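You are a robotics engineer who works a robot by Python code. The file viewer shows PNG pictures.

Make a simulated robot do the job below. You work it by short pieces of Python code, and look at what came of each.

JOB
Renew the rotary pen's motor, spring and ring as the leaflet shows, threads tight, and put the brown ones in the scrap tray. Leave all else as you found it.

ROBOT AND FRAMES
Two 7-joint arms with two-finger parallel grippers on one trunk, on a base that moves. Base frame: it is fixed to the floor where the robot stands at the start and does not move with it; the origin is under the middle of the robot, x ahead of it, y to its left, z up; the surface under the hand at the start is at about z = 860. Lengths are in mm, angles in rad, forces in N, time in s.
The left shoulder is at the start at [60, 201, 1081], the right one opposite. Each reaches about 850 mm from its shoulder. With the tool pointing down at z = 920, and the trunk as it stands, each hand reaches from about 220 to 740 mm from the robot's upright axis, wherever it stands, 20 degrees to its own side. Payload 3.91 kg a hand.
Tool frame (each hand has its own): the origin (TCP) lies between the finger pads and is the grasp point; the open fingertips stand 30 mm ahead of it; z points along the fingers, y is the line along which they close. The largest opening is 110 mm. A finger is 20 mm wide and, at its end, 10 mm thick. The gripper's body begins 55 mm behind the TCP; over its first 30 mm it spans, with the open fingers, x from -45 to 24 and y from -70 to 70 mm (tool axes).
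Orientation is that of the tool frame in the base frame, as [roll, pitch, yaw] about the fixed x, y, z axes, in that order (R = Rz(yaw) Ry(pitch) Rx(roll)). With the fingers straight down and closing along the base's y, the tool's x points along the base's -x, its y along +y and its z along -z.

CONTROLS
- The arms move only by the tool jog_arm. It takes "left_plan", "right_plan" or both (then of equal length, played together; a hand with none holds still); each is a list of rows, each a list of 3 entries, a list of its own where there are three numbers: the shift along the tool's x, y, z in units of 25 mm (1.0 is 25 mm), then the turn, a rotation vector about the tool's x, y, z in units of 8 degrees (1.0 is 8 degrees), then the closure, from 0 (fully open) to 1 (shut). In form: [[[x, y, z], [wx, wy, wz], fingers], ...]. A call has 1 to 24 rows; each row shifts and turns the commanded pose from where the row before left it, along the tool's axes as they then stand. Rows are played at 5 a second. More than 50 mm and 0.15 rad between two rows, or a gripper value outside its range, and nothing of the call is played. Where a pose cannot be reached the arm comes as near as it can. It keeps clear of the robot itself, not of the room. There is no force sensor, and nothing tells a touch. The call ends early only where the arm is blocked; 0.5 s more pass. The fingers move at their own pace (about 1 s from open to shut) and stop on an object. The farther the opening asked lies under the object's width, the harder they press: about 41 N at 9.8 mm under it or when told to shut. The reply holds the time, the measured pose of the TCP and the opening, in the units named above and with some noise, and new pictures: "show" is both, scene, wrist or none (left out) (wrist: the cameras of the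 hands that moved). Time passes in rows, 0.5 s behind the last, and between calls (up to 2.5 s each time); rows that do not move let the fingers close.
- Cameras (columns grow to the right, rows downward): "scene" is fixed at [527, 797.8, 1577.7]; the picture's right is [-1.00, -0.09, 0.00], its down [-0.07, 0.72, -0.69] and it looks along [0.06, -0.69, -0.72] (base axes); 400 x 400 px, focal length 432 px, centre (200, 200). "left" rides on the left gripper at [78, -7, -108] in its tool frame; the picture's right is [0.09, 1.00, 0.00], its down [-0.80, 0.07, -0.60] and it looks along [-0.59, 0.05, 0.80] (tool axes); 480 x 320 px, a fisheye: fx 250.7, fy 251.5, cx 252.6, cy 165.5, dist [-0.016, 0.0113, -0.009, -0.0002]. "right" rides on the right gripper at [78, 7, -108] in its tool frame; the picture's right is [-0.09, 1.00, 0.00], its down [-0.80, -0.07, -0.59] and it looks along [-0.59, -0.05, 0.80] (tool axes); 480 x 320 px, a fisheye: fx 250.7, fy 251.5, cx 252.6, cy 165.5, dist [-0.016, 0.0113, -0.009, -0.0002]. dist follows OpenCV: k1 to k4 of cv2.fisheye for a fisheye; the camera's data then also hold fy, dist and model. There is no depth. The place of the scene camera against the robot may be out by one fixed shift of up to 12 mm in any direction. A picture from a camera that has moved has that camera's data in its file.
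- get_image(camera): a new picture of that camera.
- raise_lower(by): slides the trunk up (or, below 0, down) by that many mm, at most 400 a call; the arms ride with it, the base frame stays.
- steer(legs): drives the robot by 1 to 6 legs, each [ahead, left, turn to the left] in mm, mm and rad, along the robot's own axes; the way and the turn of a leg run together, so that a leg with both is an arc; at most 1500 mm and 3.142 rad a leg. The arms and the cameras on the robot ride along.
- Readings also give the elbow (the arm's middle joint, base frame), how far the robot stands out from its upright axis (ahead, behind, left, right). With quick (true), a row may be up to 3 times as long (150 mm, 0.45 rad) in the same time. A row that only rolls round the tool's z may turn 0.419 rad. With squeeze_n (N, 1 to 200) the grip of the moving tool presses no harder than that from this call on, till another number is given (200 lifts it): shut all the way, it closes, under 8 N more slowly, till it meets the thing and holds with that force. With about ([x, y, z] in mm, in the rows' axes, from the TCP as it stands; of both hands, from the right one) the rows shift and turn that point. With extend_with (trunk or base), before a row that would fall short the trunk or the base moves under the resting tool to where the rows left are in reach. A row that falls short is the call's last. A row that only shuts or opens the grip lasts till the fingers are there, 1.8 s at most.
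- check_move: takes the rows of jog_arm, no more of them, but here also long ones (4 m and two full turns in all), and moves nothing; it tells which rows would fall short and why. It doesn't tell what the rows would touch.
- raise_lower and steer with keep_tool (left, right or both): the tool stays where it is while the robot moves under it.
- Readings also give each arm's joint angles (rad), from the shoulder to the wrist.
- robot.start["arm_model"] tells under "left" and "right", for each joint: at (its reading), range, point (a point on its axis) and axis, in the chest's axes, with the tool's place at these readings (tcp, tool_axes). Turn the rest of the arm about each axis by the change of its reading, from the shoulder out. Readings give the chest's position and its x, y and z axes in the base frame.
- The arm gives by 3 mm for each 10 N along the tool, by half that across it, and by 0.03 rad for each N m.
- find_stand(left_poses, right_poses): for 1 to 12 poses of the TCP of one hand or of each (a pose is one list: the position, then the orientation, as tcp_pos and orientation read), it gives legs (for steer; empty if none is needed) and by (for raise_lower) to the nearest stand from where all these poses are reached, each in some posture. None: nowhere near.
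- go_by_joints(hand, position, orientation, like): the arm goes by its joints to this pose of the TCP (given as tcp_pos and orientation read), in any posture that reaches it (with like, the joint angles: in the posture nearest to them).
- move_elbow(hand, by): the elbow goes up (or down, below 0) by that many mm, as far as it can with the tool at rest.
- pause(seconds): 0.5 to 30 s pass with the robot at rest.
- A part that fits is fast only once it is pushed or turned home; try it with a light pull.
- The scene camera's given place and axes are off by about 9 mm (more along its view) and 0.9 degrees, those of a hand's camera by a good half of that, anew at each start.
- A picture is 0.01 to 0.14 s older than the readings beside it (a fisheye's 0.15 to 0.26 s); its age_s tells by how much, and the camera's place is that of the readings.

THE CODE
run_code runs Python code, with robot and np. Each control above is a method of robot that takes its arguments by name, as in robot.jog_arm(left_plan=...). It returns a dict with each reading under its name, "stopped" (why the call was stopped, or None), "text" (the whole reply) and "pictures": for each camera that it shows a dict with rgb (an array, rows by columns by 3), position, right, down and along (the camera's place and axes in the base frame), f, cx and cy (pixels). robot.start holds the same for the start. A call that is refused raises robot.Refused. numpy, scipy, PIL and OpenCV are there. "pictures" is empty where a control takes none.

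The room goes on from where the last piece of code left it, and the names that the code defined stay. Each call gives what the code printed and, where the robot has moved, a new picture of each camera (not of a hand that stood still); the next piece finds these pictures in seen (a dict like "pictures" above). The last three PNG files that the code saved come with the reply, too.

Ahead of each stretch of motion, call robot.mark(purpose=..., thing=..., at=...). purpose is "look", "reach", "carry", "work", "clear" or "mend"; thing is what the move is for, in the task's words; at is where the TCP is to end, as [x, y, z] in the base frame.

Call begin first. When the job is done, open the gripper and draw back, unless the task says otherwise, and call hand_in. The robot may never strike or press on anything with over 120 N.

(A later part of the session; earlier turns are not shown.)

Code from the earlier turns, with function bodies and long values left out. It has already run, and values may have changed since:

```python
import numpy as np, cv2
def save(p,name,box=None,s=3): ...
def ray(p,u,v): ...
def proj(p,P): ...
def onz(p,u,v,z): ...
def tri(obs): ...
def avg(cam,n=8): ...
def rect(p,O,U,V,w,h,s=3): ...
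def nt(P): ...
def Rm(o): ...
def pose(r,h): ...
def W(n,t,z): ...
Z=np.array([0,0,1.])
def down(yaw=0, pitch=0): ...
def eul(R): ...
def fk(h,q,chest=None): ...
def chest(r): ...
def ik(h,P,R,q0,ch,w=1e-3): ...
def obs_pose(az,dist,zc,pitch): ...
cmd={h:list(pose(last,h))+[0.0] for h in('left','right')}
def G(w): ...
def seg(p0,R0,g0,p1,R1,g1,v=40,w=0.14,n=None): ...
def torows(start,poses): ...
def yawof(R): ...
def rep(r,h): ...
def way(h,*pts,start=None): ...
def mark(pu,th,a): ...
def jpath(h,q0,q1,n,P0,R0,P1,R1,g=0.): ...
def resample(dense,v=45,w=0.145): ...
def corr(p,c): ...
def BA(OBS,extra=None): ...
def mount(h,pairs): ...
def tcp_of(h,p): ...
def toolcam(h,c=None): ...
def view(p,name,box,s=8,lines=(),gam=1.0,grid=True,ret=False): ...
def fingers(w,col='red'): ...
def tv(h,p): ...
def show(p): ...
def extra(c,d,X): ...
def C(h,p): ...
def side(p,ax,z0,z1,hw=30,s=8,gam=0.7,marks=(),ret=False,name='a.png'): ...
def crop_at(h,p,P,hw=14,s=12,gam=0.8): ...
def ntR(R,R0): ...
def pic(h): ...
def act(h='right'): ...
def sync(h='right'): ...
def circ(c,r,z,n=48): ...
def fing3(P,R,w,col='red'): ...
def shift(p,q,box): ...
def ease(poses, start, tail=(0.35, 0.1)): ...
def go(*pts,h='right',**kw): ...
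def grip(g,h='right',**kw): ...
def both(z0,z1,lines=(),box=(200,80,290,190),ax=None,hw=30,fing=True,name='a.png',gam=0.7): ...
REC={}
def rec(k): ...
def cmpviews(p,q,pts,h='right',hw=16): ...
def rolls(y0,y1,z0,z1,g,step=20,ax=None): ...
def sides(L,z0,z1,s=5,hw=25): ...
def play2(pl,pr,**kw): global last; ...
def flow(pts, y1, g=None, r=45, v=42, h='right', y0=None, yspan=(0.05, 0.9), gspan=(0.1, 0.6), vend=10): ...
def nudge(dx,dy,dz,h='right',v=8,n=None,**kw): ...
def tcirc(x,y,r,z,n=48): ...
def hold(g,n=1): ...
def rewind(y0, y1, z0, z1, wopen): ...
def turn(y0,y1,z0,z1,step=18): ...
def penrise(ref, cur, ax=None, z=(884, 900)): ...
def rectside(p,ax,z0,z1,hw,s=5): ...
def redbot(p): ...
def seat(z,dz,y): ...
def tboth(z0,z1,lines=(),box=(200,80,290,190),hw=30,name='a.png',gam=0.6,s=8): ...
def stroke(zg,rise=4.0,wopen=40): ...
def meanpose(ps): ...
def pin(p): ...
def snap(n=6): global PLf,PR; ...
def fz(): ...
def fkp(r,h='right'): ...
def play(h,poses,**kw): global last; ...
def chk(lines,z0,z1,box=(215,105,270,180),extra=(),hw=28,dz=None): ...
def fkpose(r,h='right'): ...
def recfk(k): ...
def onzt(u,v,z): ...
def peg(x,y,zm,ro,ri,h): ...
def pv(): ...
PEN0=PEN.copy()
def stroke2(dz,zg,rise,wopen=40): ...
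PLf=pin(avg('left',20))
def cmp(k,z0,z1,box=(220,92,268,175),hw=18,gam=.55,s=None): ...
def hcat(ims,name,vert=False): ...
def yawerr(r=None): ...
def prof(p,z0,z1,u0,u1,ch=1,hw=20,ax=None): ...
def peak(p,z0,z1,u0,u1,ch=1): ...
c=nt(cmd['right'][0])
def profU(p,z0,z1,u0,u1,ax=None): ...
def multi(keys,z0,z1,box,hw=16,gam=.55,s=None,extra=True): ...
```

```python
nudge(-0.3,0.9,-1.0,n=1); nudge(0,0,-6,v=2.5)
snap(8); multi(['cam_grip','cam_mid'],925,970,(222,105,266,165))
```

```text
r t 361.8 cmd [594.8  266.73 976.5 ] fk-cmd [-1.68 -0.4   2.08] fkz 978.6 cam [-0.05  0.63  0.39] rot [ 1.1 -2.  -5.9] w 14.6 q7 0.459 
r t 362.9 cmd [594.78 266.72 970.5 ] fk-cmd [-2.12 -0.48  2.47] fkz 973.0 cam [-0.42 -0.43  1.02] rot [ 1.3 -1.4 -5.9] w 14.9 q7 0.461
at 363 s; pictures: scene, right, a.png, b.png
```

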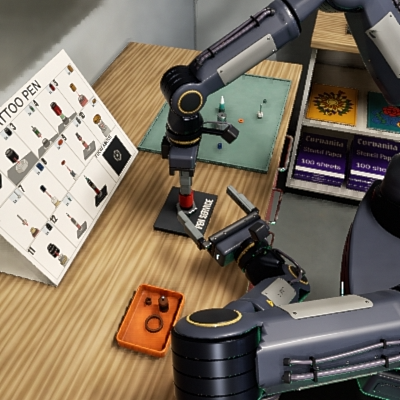

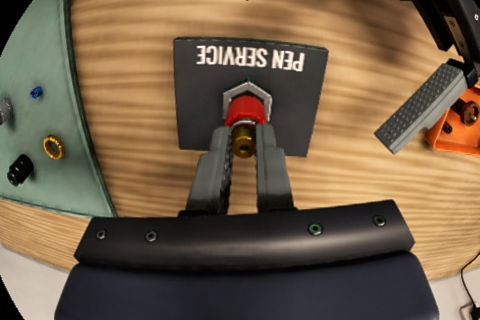

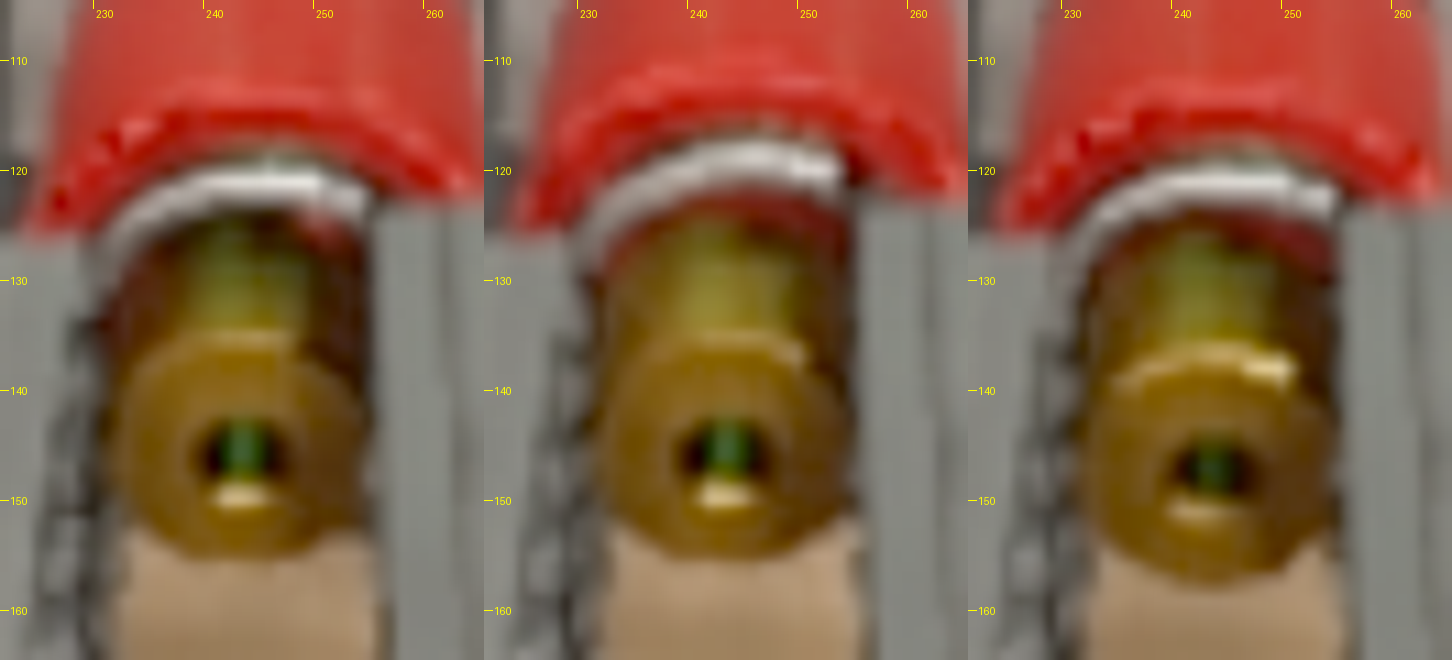

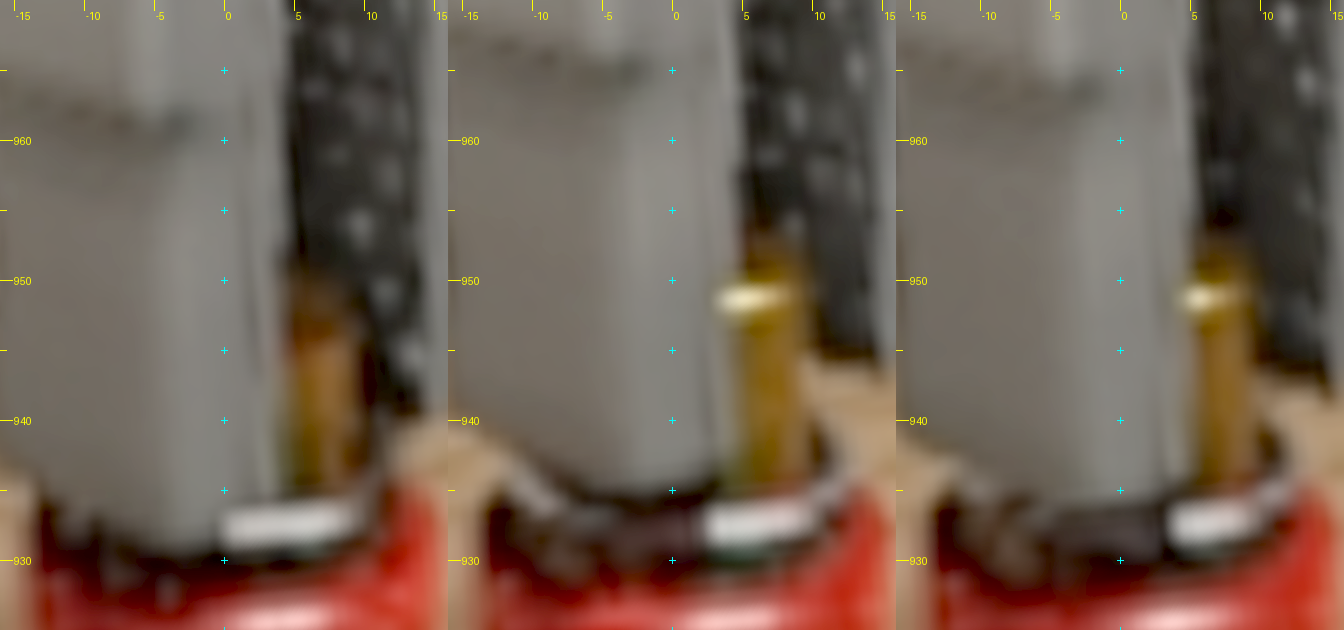

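```python
mark('work','brass cam',(594.8,266.9,965.3))
nudge(-0.1,0.2,-5.2,v=2.5)
snap(8); multi(['cam_grip','plu_look'],925,970,(222,105,266,165))
print([k for k in REC if k.startswith('plu')]); 
for k in ['plu_grip','plu_mid','plu_out','plu_look','plu_park','plu_rel']: print(k,nt(REC[k]['cmd'][0]),nt(recfk(k)[0]))
```

```text
r t 364.0 cmd [594.82 266.93 965.3 ] fk-cmd [-1.91 -0.65  3.57] fkz 968.9 cam [-0.03 -0.88  2.76] rot [ 3.6 -5.5 -6.7] w 14.9 q7 0.464 
['plu_grip', 'plu_mid', 'plu_out', 'plu_look', 'plu_park', 'plu_rel']
plu_grip [596.08 267.69 977.  ] [593.91 266.43 980.26]
plu_mid [596.08 267.69 982.  ] [594.18 266.47 985.51]
plu_out [ 596.08  267.69 1002.  ] [ 593.28  267.49 1004.66]
plu_look [ 596.08  267.69 1015.  ] [ 593.54  266.79 1016.86]
plu_park [ 508.6  -133.72  900.1 ] [ 504.66 -133.63  903.36]
plu_rel [ 508.6  -133.72  900.1 ] [ 503.7  -134.52  901.64]
at 364 s; pictures: scene, right, a.png, b.png
```

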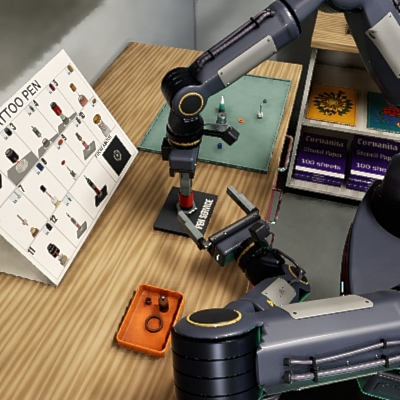

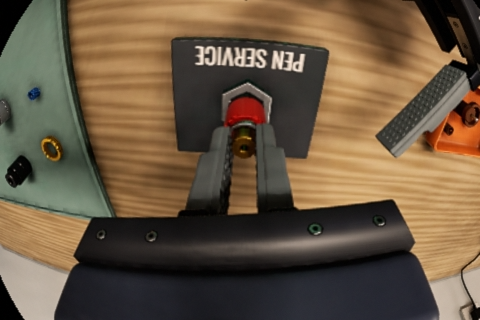

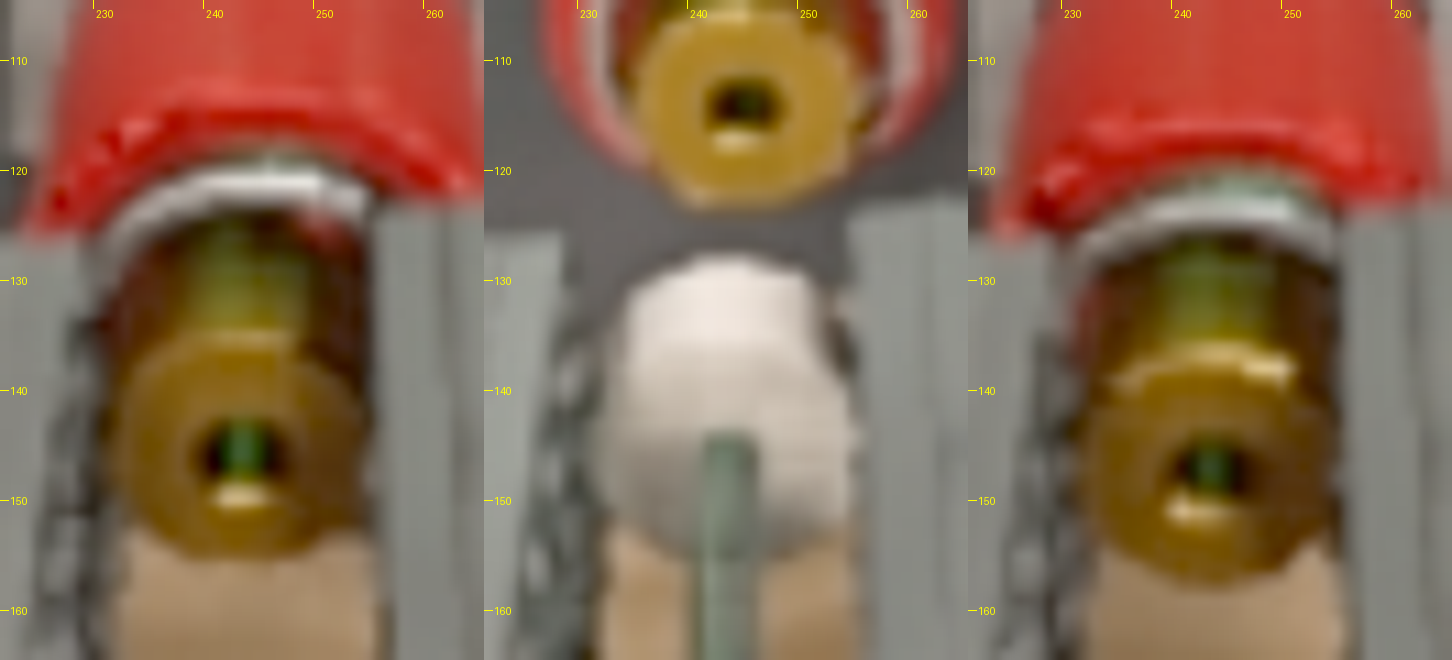

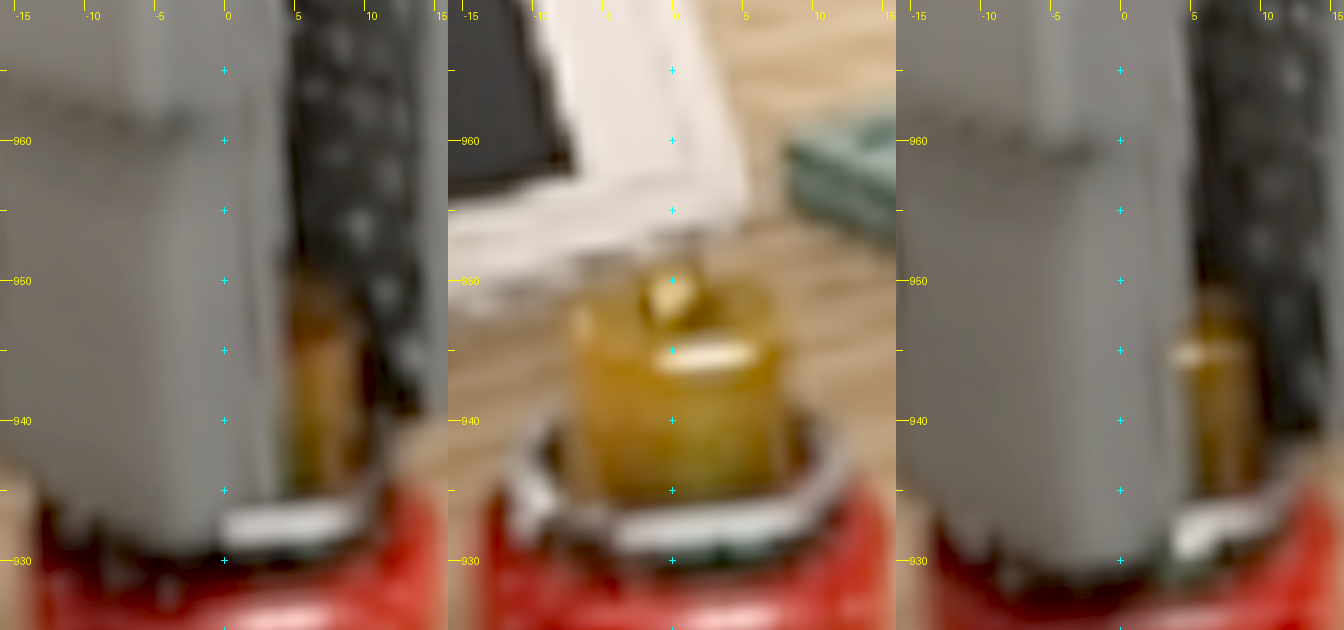

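```python
rec('cam2_seat')
c=nt(cmd['right'][0])
mark('clear','brass cam',(c[0],c[1],1000))
play('right',[(cmd['right'][0]+0.8*Z,cmd['right'][1],G(30))])
mark('reach','plunger',(508.6,-133.7,904.5))
play('right',flow([(c[0],c[1],1015),(508.6,-133.7,990),(508.6,-133.7,904.5)],10,r=40,vend=7))
snap(6)
box=(205,95,285,215)
hcat([view(REC[k]['R'],'',box,6,gam=.6,ret=True) for k in ('plu_grip','plu_park','plu_rel')]+[view(PR,'',box,6,gam=.6,ret=True)],'a.png')
hcat([side(C('left',x),PEN0,915,960,18,14,.55,ret=True) for x in (REC['plu_look']['L'],PLf)],'b.png')
print([peak(x,942,947,1,5) for x in (REC['plu_look']['L'],PLf)],[peak(x,930,935,4.5,7.5) for x in (REC['plu_look']['L'],PLf)])
```

```text
r t 364.8 cmd [594.82 266.93 966.1 ] fk-cmd [-1.39  0.29  3.58] fkz 969.7 cam [0.29 1.04 2.09] rot [ 4.3 -7.9 -5.7] w 29.8 q7 0.464 
r t 369.1 cmd [ 508.58 -133.7   904.5 ] fk-cmd [-4.8   1.17  1.9 ] fkz 906.4 cam [-4.02  0.52 -0.72] rot [ 2.2 -5.4 -7.6] w 29.8 q7 -0.476 
[944.55, 944.77] [932.62, 932.81]
at 369 s; pictures: scene, right, a.png, b.png
```

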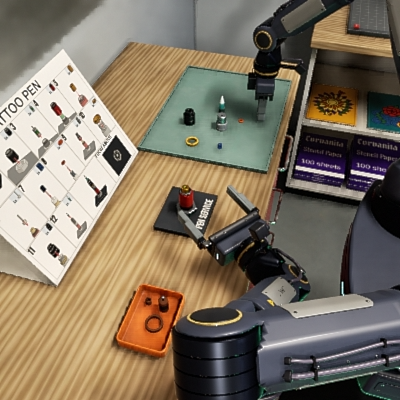

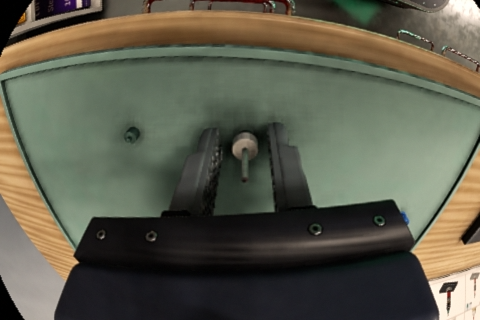

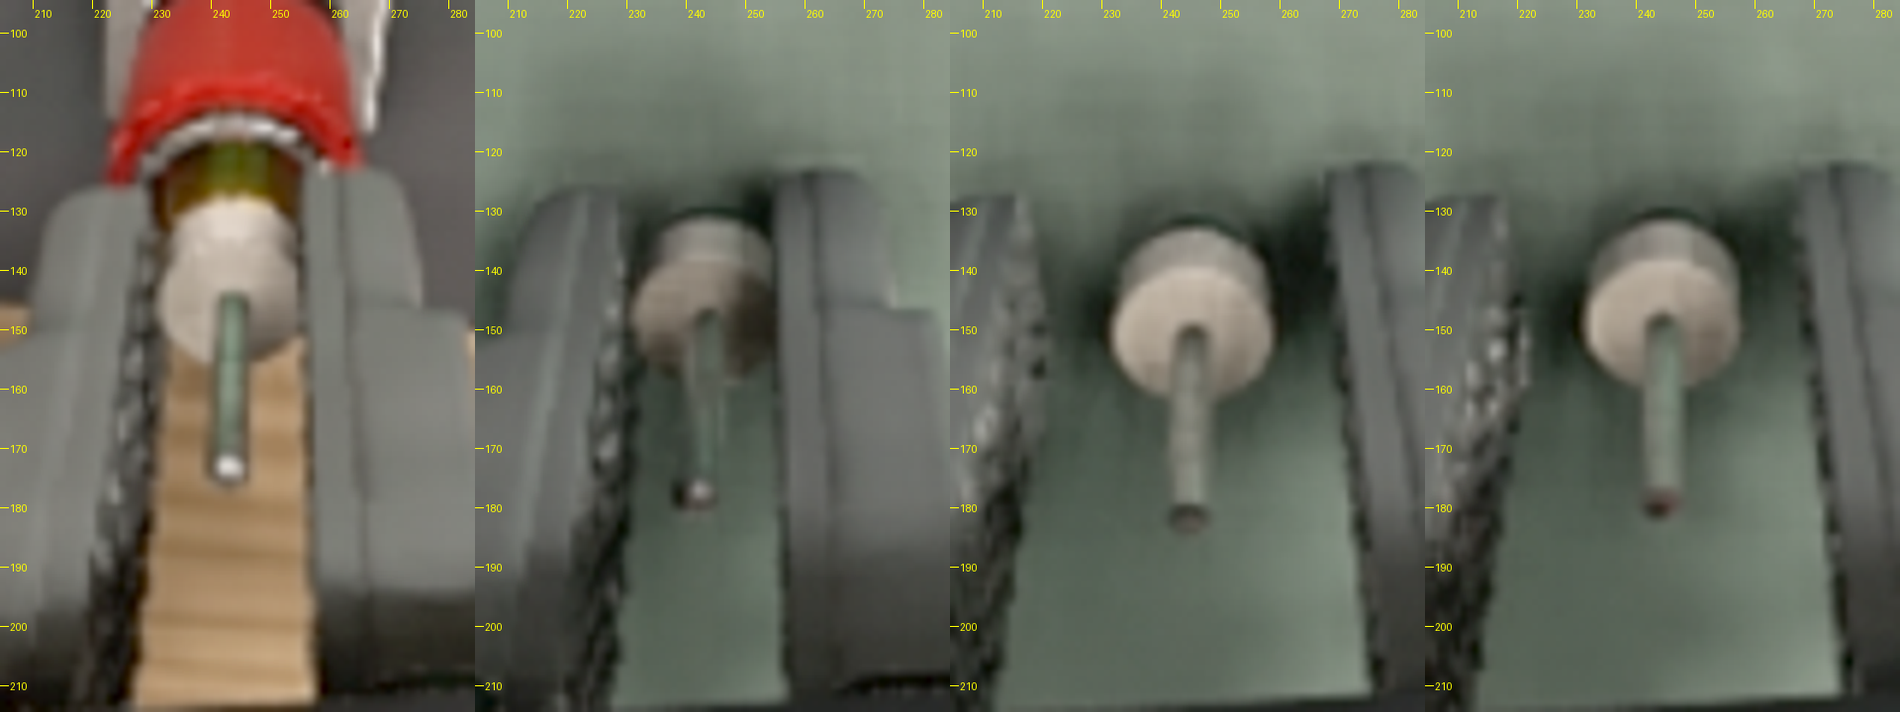

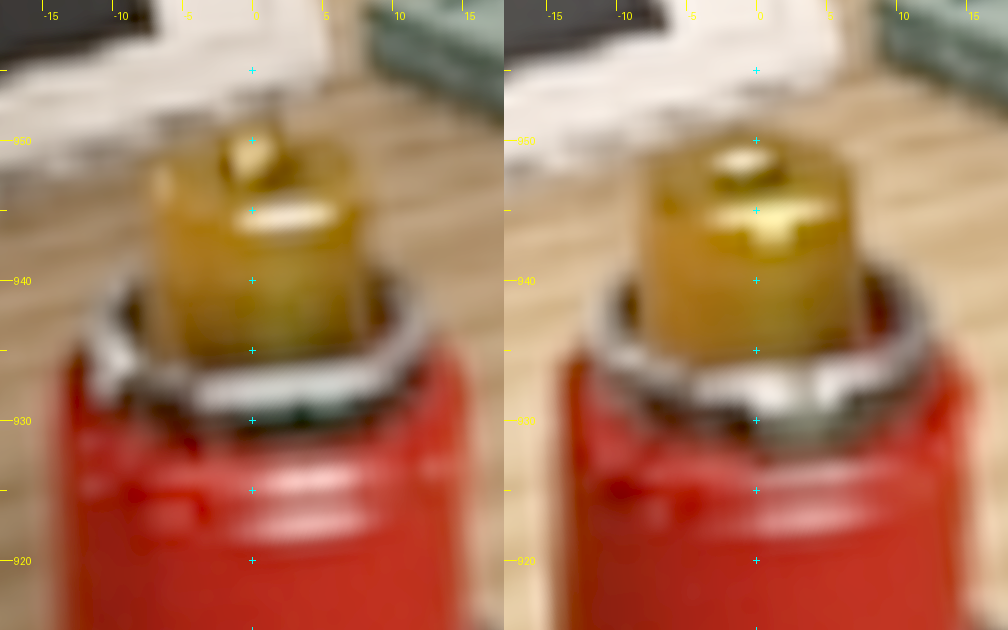

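```python
rec('cam2_done')
nudge(-1.9,0.7,0,n=2)
grip(1.0,squeeze_n=25)
c=nt(cmd['right'][0])
mark('carry','plunger',(595.8,267.4,977))
play('right',flow([(c[0],c[1],990),(595.8,267.4,1030),(595.8,267.4,988)],10,r=40,vend=6))
snap(8); rec('plu2_above'); multi(['plu_grip','plu_mid','plu_out'],935,985,(222,100,266,180))
```

```text
r t 369.8 cmd [ 510.32 -132.67  904.5 ] fk-cmd [-5.17  1.21  1.21] fkz 905.7 cam [-3.85  0.44 -1.56] rot [ 2.9 -4.6 -5.4] w 29.8 q7 -0.475 
r t 371.1 cmd [ 510.32 -132.67  904.5 ] fk-cmd [-5.04  0.79  1.42] fkz 905.9 cam [-3.91  0.94 -0.34] rot [ 4.1 -0.5 -6.8] w 14.3 q7 -0.475 
r t 375.3 cmd [595.78 267.39 988.  ] fk-cmd [-2.74 -1.08  2.18] fkz 990.2 cam [-0.16 -1.16  0.77] rot [ 3.  -3.3 -4.7] w 14.2 q7 0.454
at 375 s; pictures: scene, right, a.png, b.png
```

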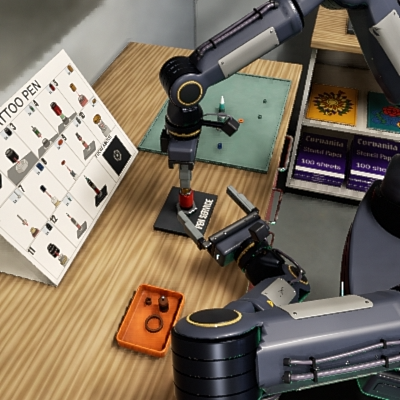

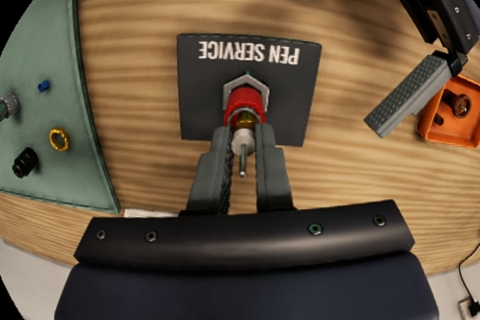

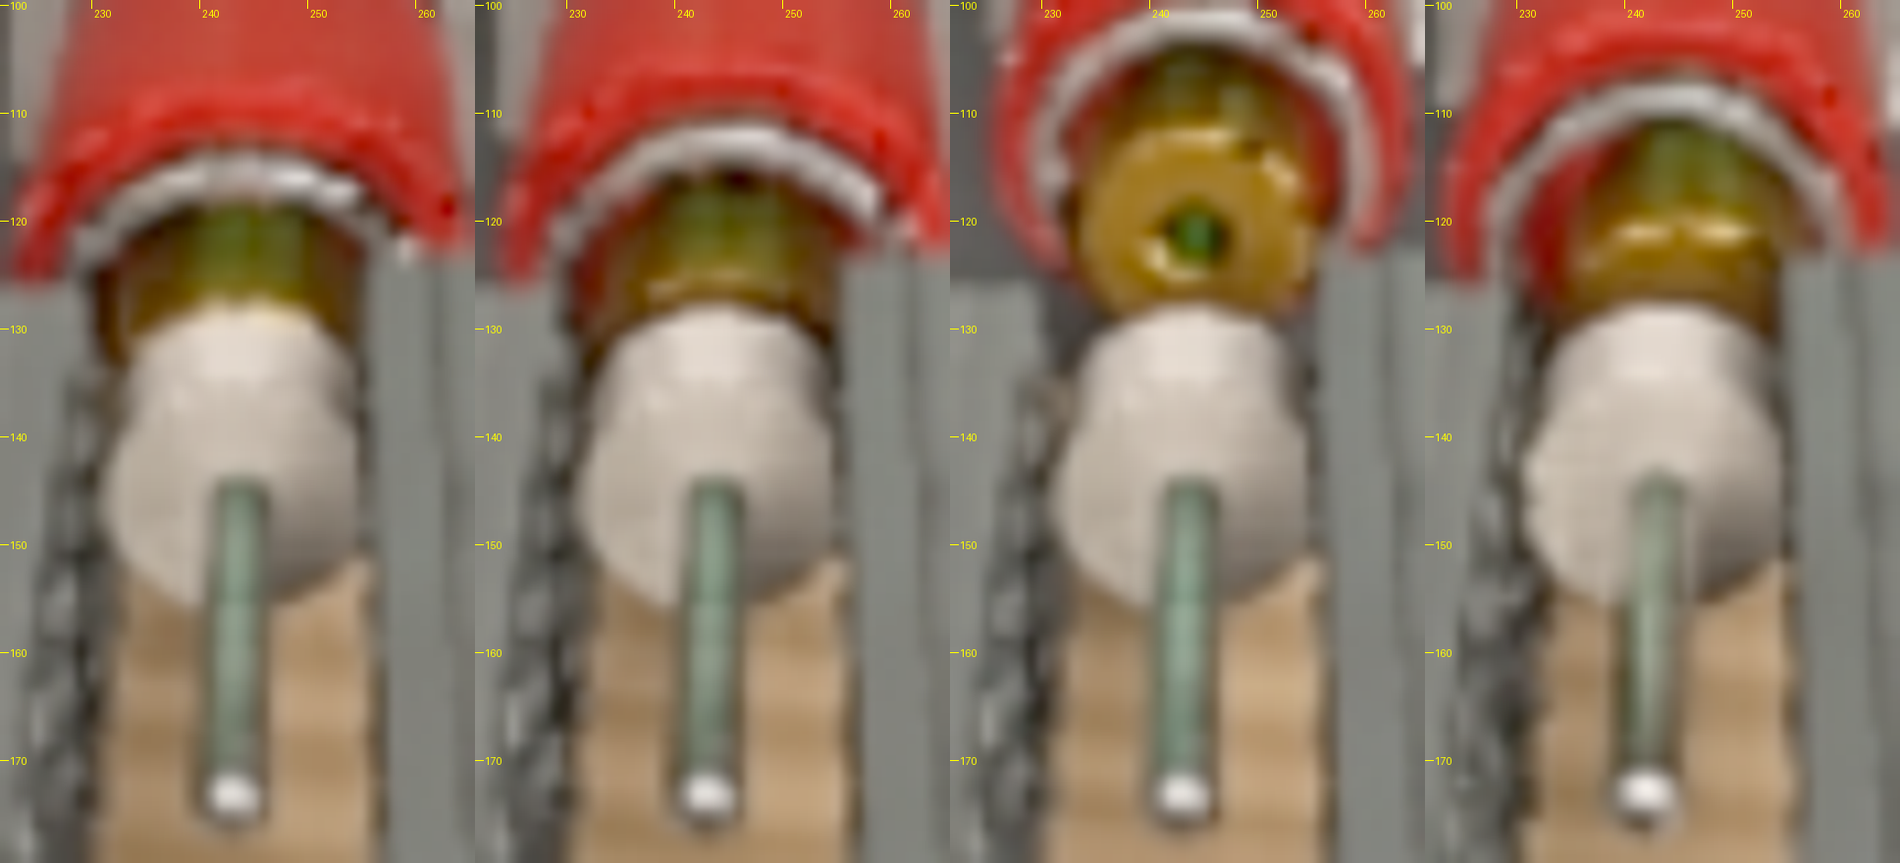

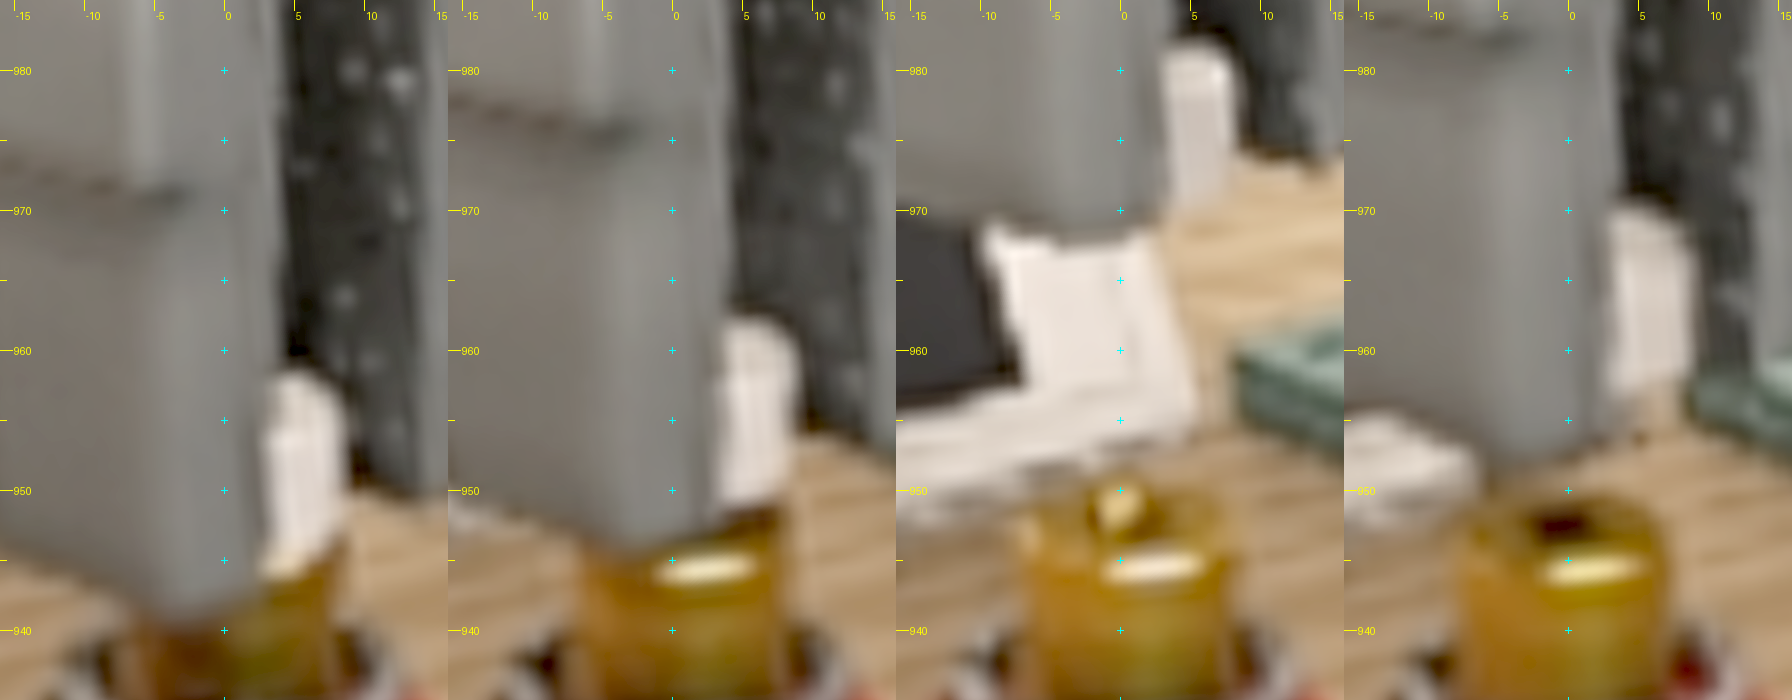

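```python
nudge(-0.7,0.8,-3,n=2); nudge(0,0,-3.5,n=2)
snap(8); multi(['plu_grip','plu_mid'],935,975,(222,100,266,160))
```

```text
r t 376.2 cmd [596.31 268.29 985.  ] fk-cmd [-2.18 -1.05  1.84] fkz 986.8 cam [ 0.76 -1.21  1.37] rot [ 2.8 -1.7 -7.9] w 14.2 q7 0.457 
r t 377.1 cmd [596.29 268.28 981.5 ] fk-cmd [-3.16 -0.26  2.08] fkz 983.6 cam [-0.5   0.18  0.71] rot [ 3.8 -1.7 -6.4] w 14.2 q7 0.459
at 377 s; pictures: scene, right, a.png, b.png
```

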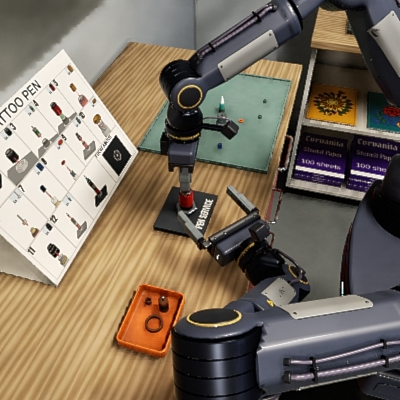

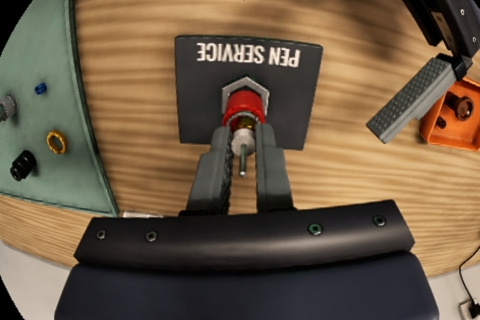

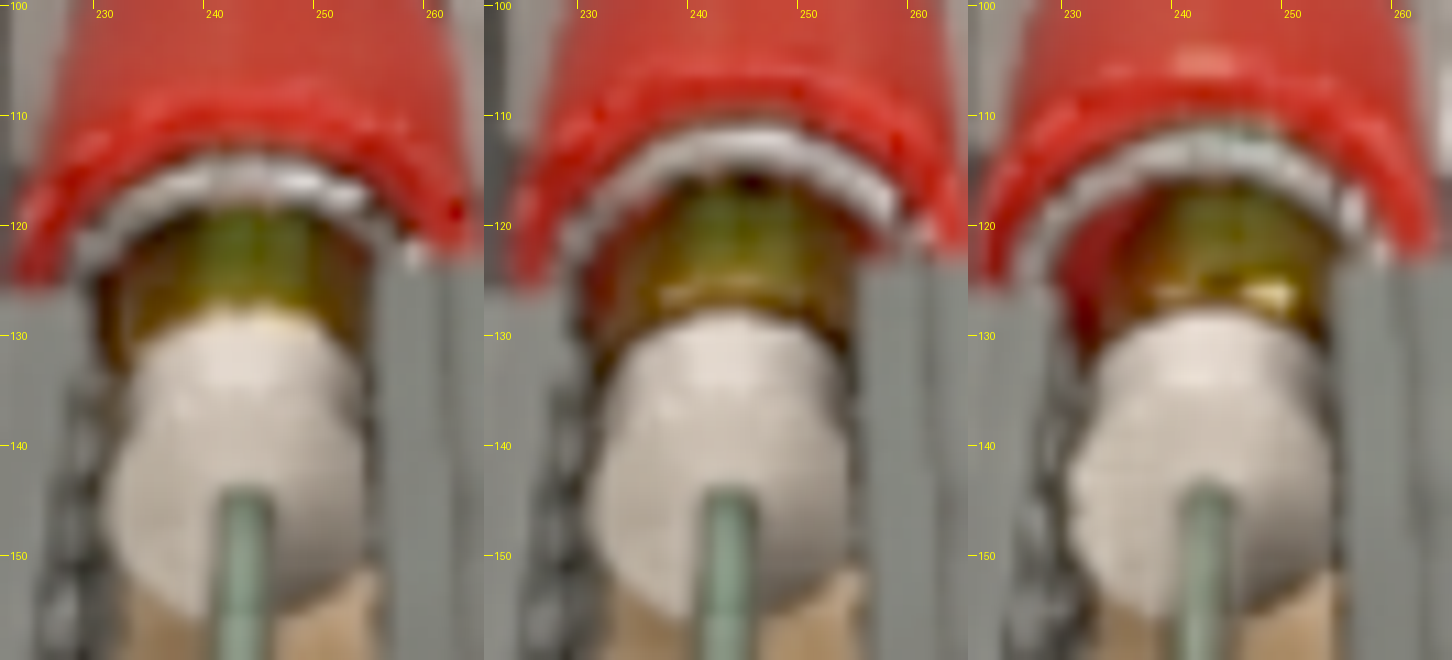

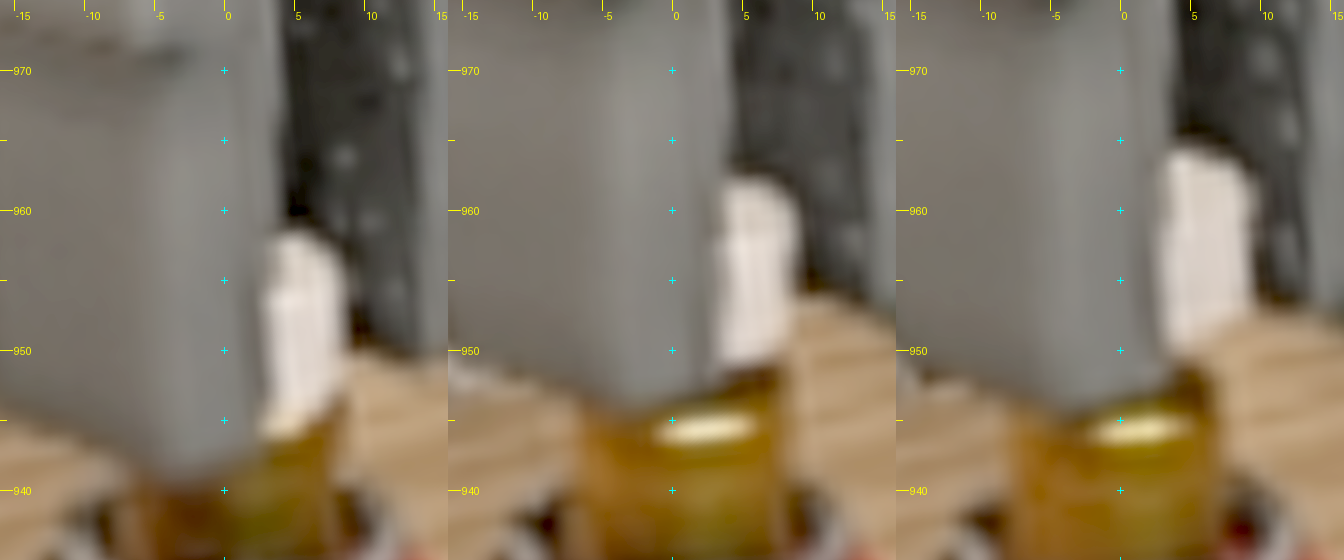

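```python
nudge(-1.3,1.0,-1.5,n=2)
snap(8); multi(['plu_grip','plu_mid'],935,975,(222,100,266,160))
```

```text
r t 377.8 cmd [597.38 269.49 980.  ] fk-cmd [-2.84 -0.43  2.55] fkz 982.6 cam [-0.87  0.1   0.42] rot [ 5.3 -3.1 -6.7] w 14.2 q7 0.459
at 378 s; pictures: scene, a.png, b.png
```

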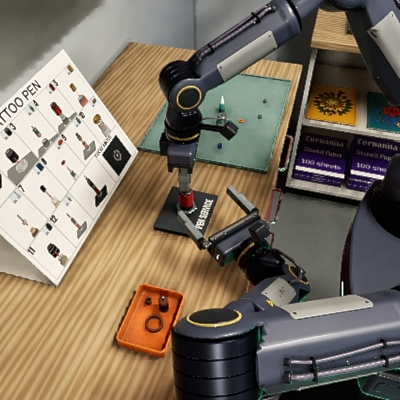

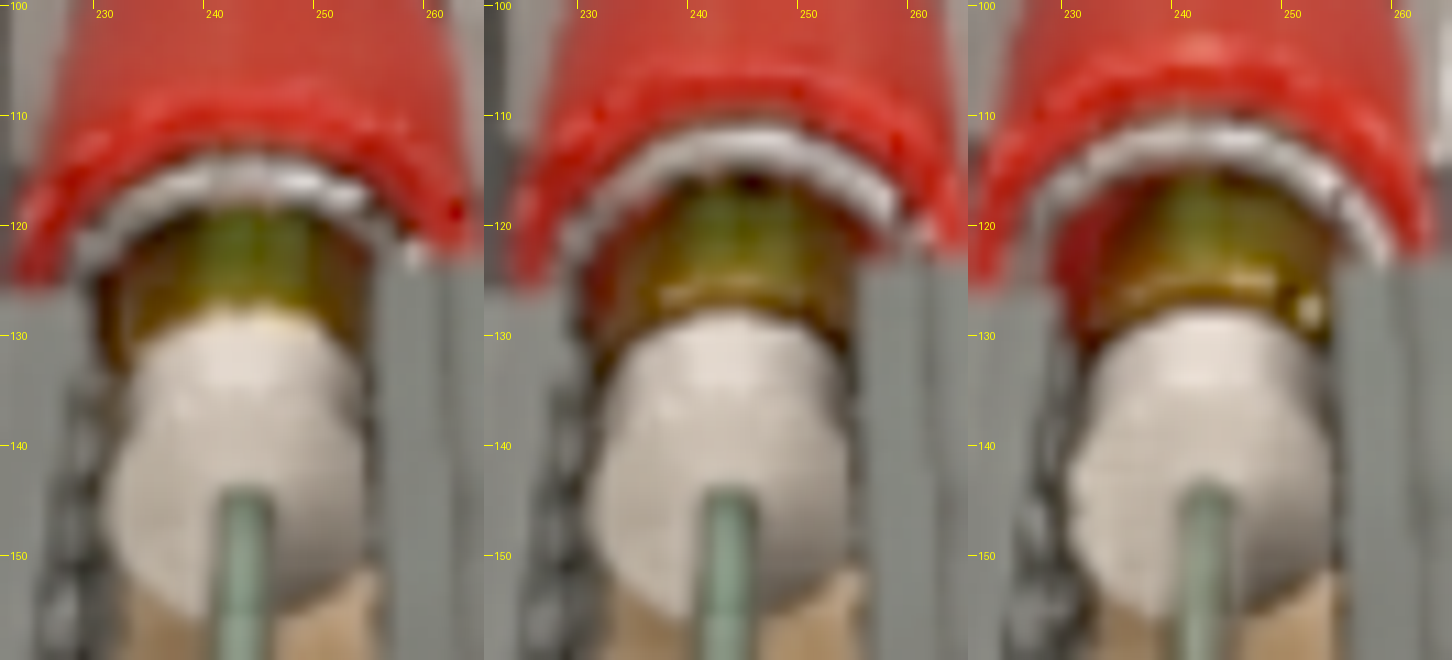

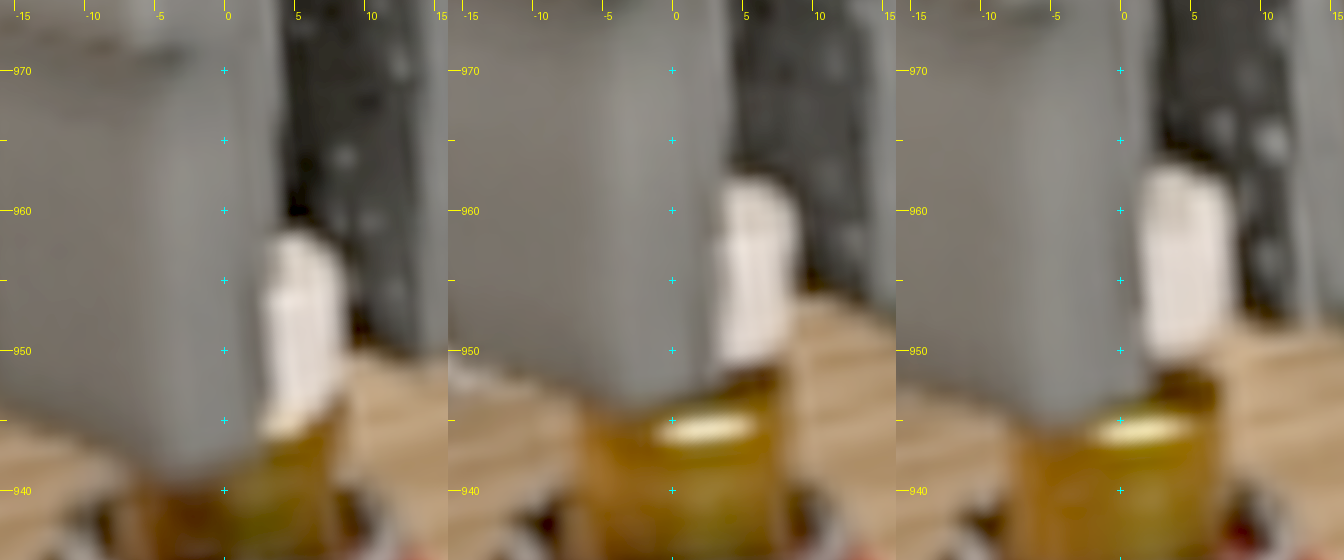

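```python
nudge(0,0,-4.5,v=2.2)
snap(8); multi(['plu_grip','plu_mid'],935,975,(222,100,266,185))
```

```text
r t 378.9 cmd [597.36 269.48 975.5 ] fk-cmd [-1.64 -1.05  3.81] fkz 979.3 cam [-0.46  0.57  2.49] rot [ 2.  -5.3 -7.9] w 14.2 q7 0.461
at 379 s; pictures: scene, a.png, b.png
```

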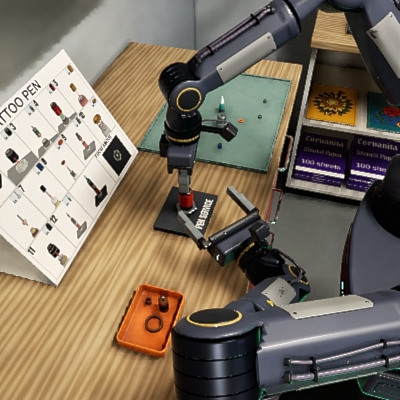

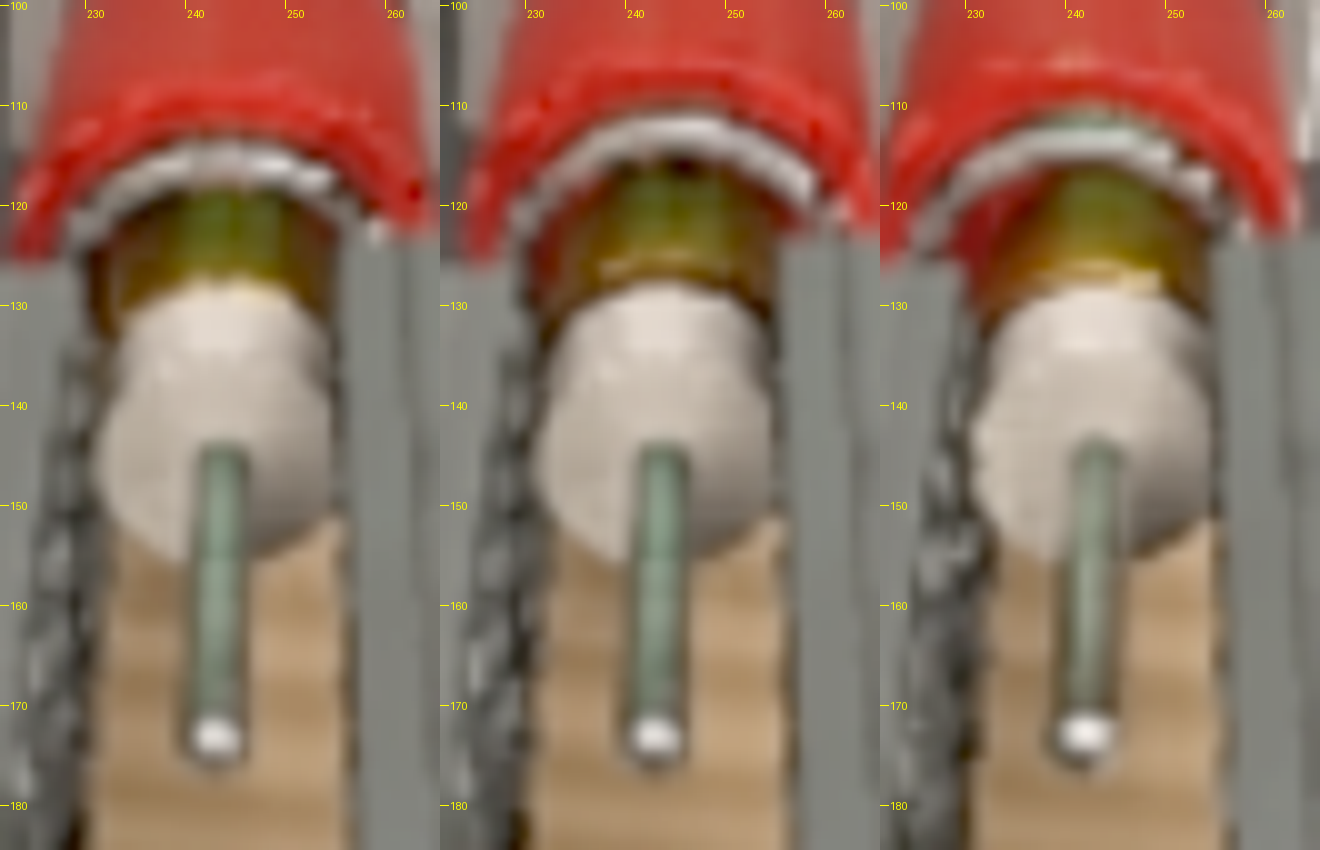

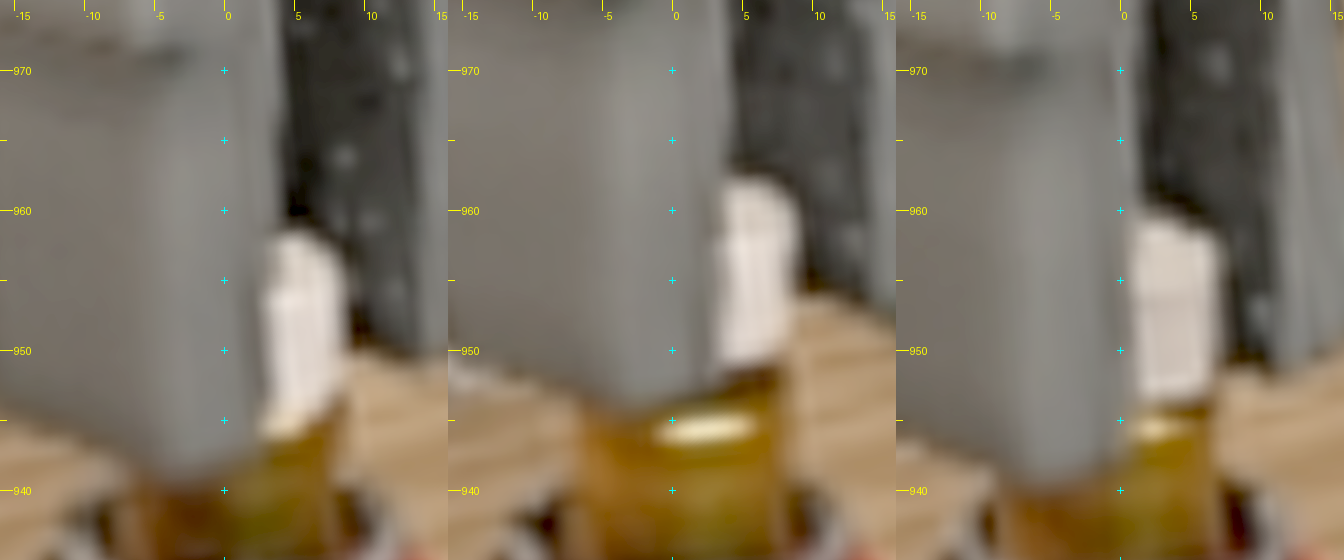

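```python
mark('work','plunger',(596.3,268,974.5))
nudge(1.0,-1.3,0,n=2); nudge(0,0,-1.2,n=1)
snap(8); multi(['plu_grip','plu_mid'],935,975,(222,100,266,185))
```

```text
r t 379.6 cmd [596.58 268.02 975.5 ] fk-cmd [-1.68 -0.09  4.17] fkz 979.7 cam [-0.52 -0.24  2.32] rot [ 5.9 -5.1 -7.5] w 14.2 q7 0.459 
r t 380.1 cmd [596.57 268.01 974.3 ] fk-cmd [-2.04  0.09  4.87] fkz 979.2 cam [-0.51 -0.47  3.53] rot [ 6.4 -5.  -6.7] w 14.2 q7 0.459
at 380 s; pictures: scene, a.png, b.png
```

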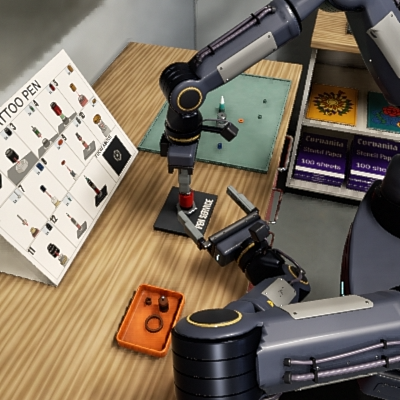

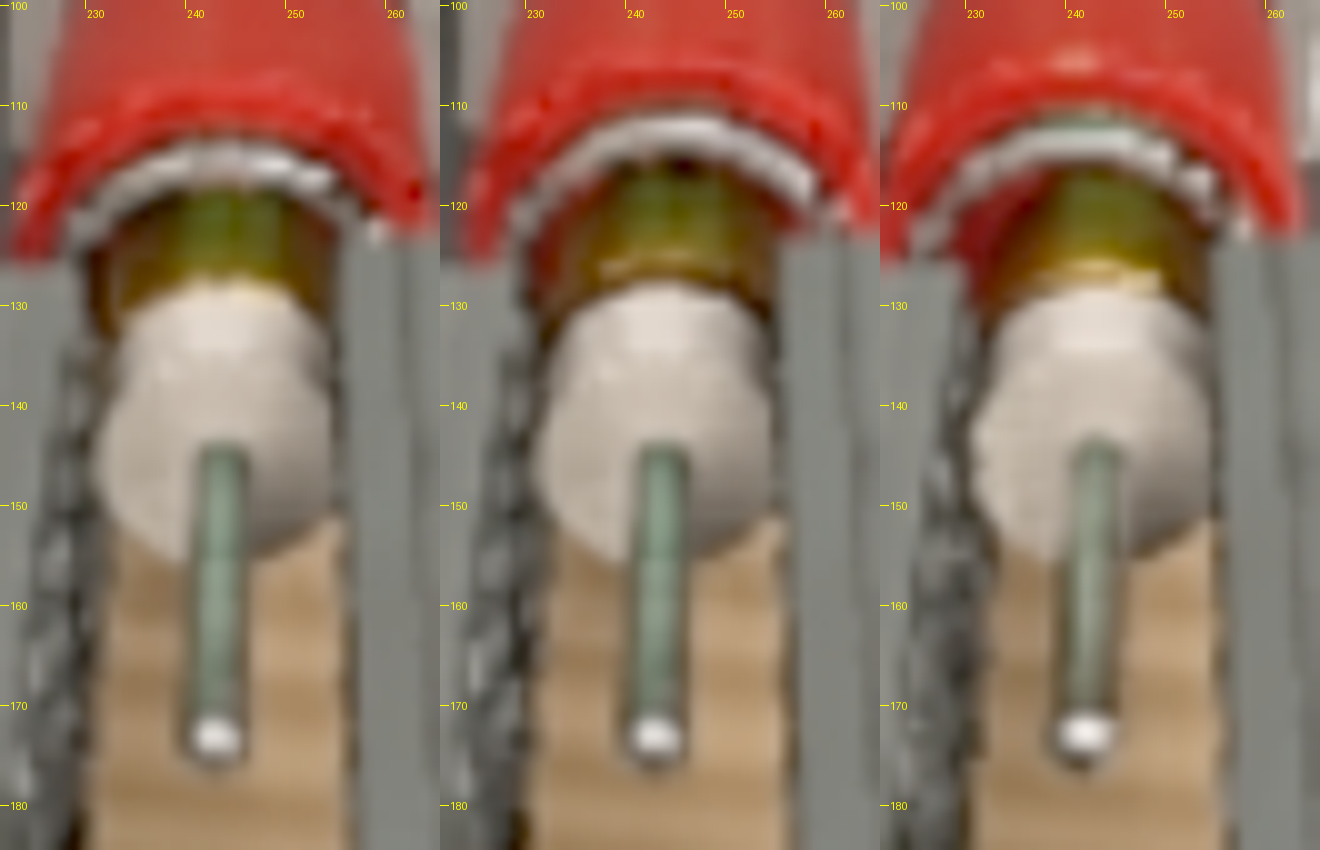

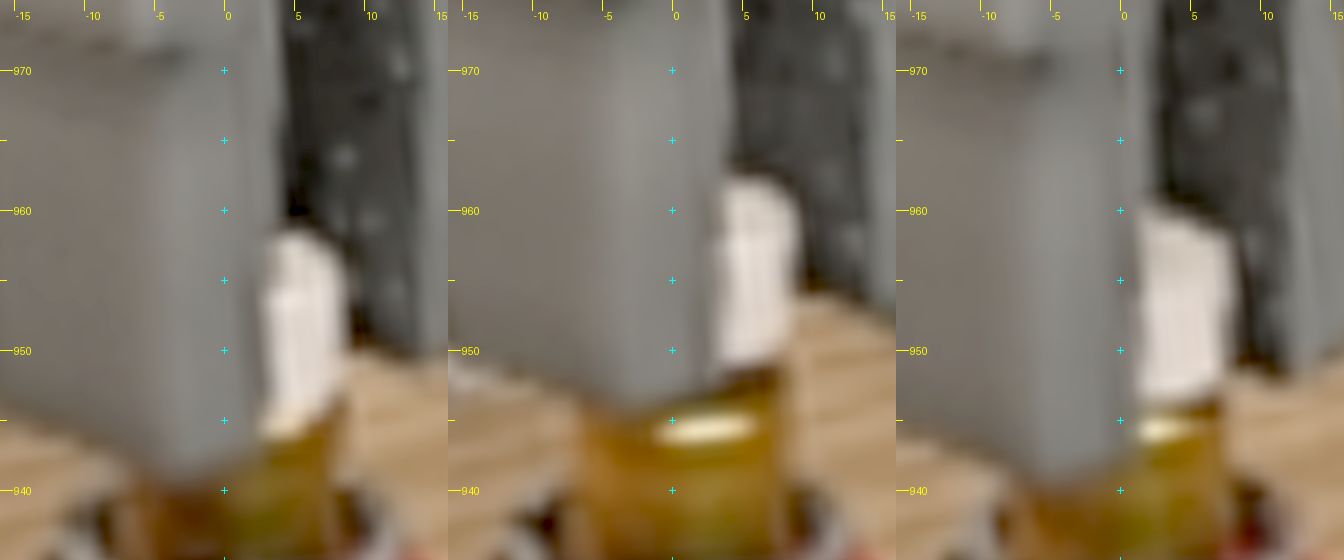

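```python
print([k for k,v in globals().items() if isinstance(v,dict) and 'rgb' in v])
snap(16)
hcat([view(PLf,'',(20,55,70,110),14,gam=.8,ret=True),view(PLf,'',(225,75,275,135),13,gam=.7,ret=True),view(REC['plu_grip']['L'],'',(225,75,275,135),13,gam=.7,ret=True)],'a.png')
hcat([side(C('left',REC[k]['L']),PEN0,960,1005,16,14,.7,ret=True) for k in('plu_out','plu_look')],'b.png')
```

```text
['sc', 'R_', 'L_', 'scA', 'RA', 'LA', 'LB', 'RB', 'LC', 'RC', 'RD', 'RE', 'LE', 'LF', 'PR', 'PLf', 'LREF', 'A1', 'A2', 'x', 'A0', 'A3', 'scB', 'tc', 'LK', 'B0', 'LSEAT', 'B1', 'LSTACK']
at 380 s; pictures: a.png, b.png
```

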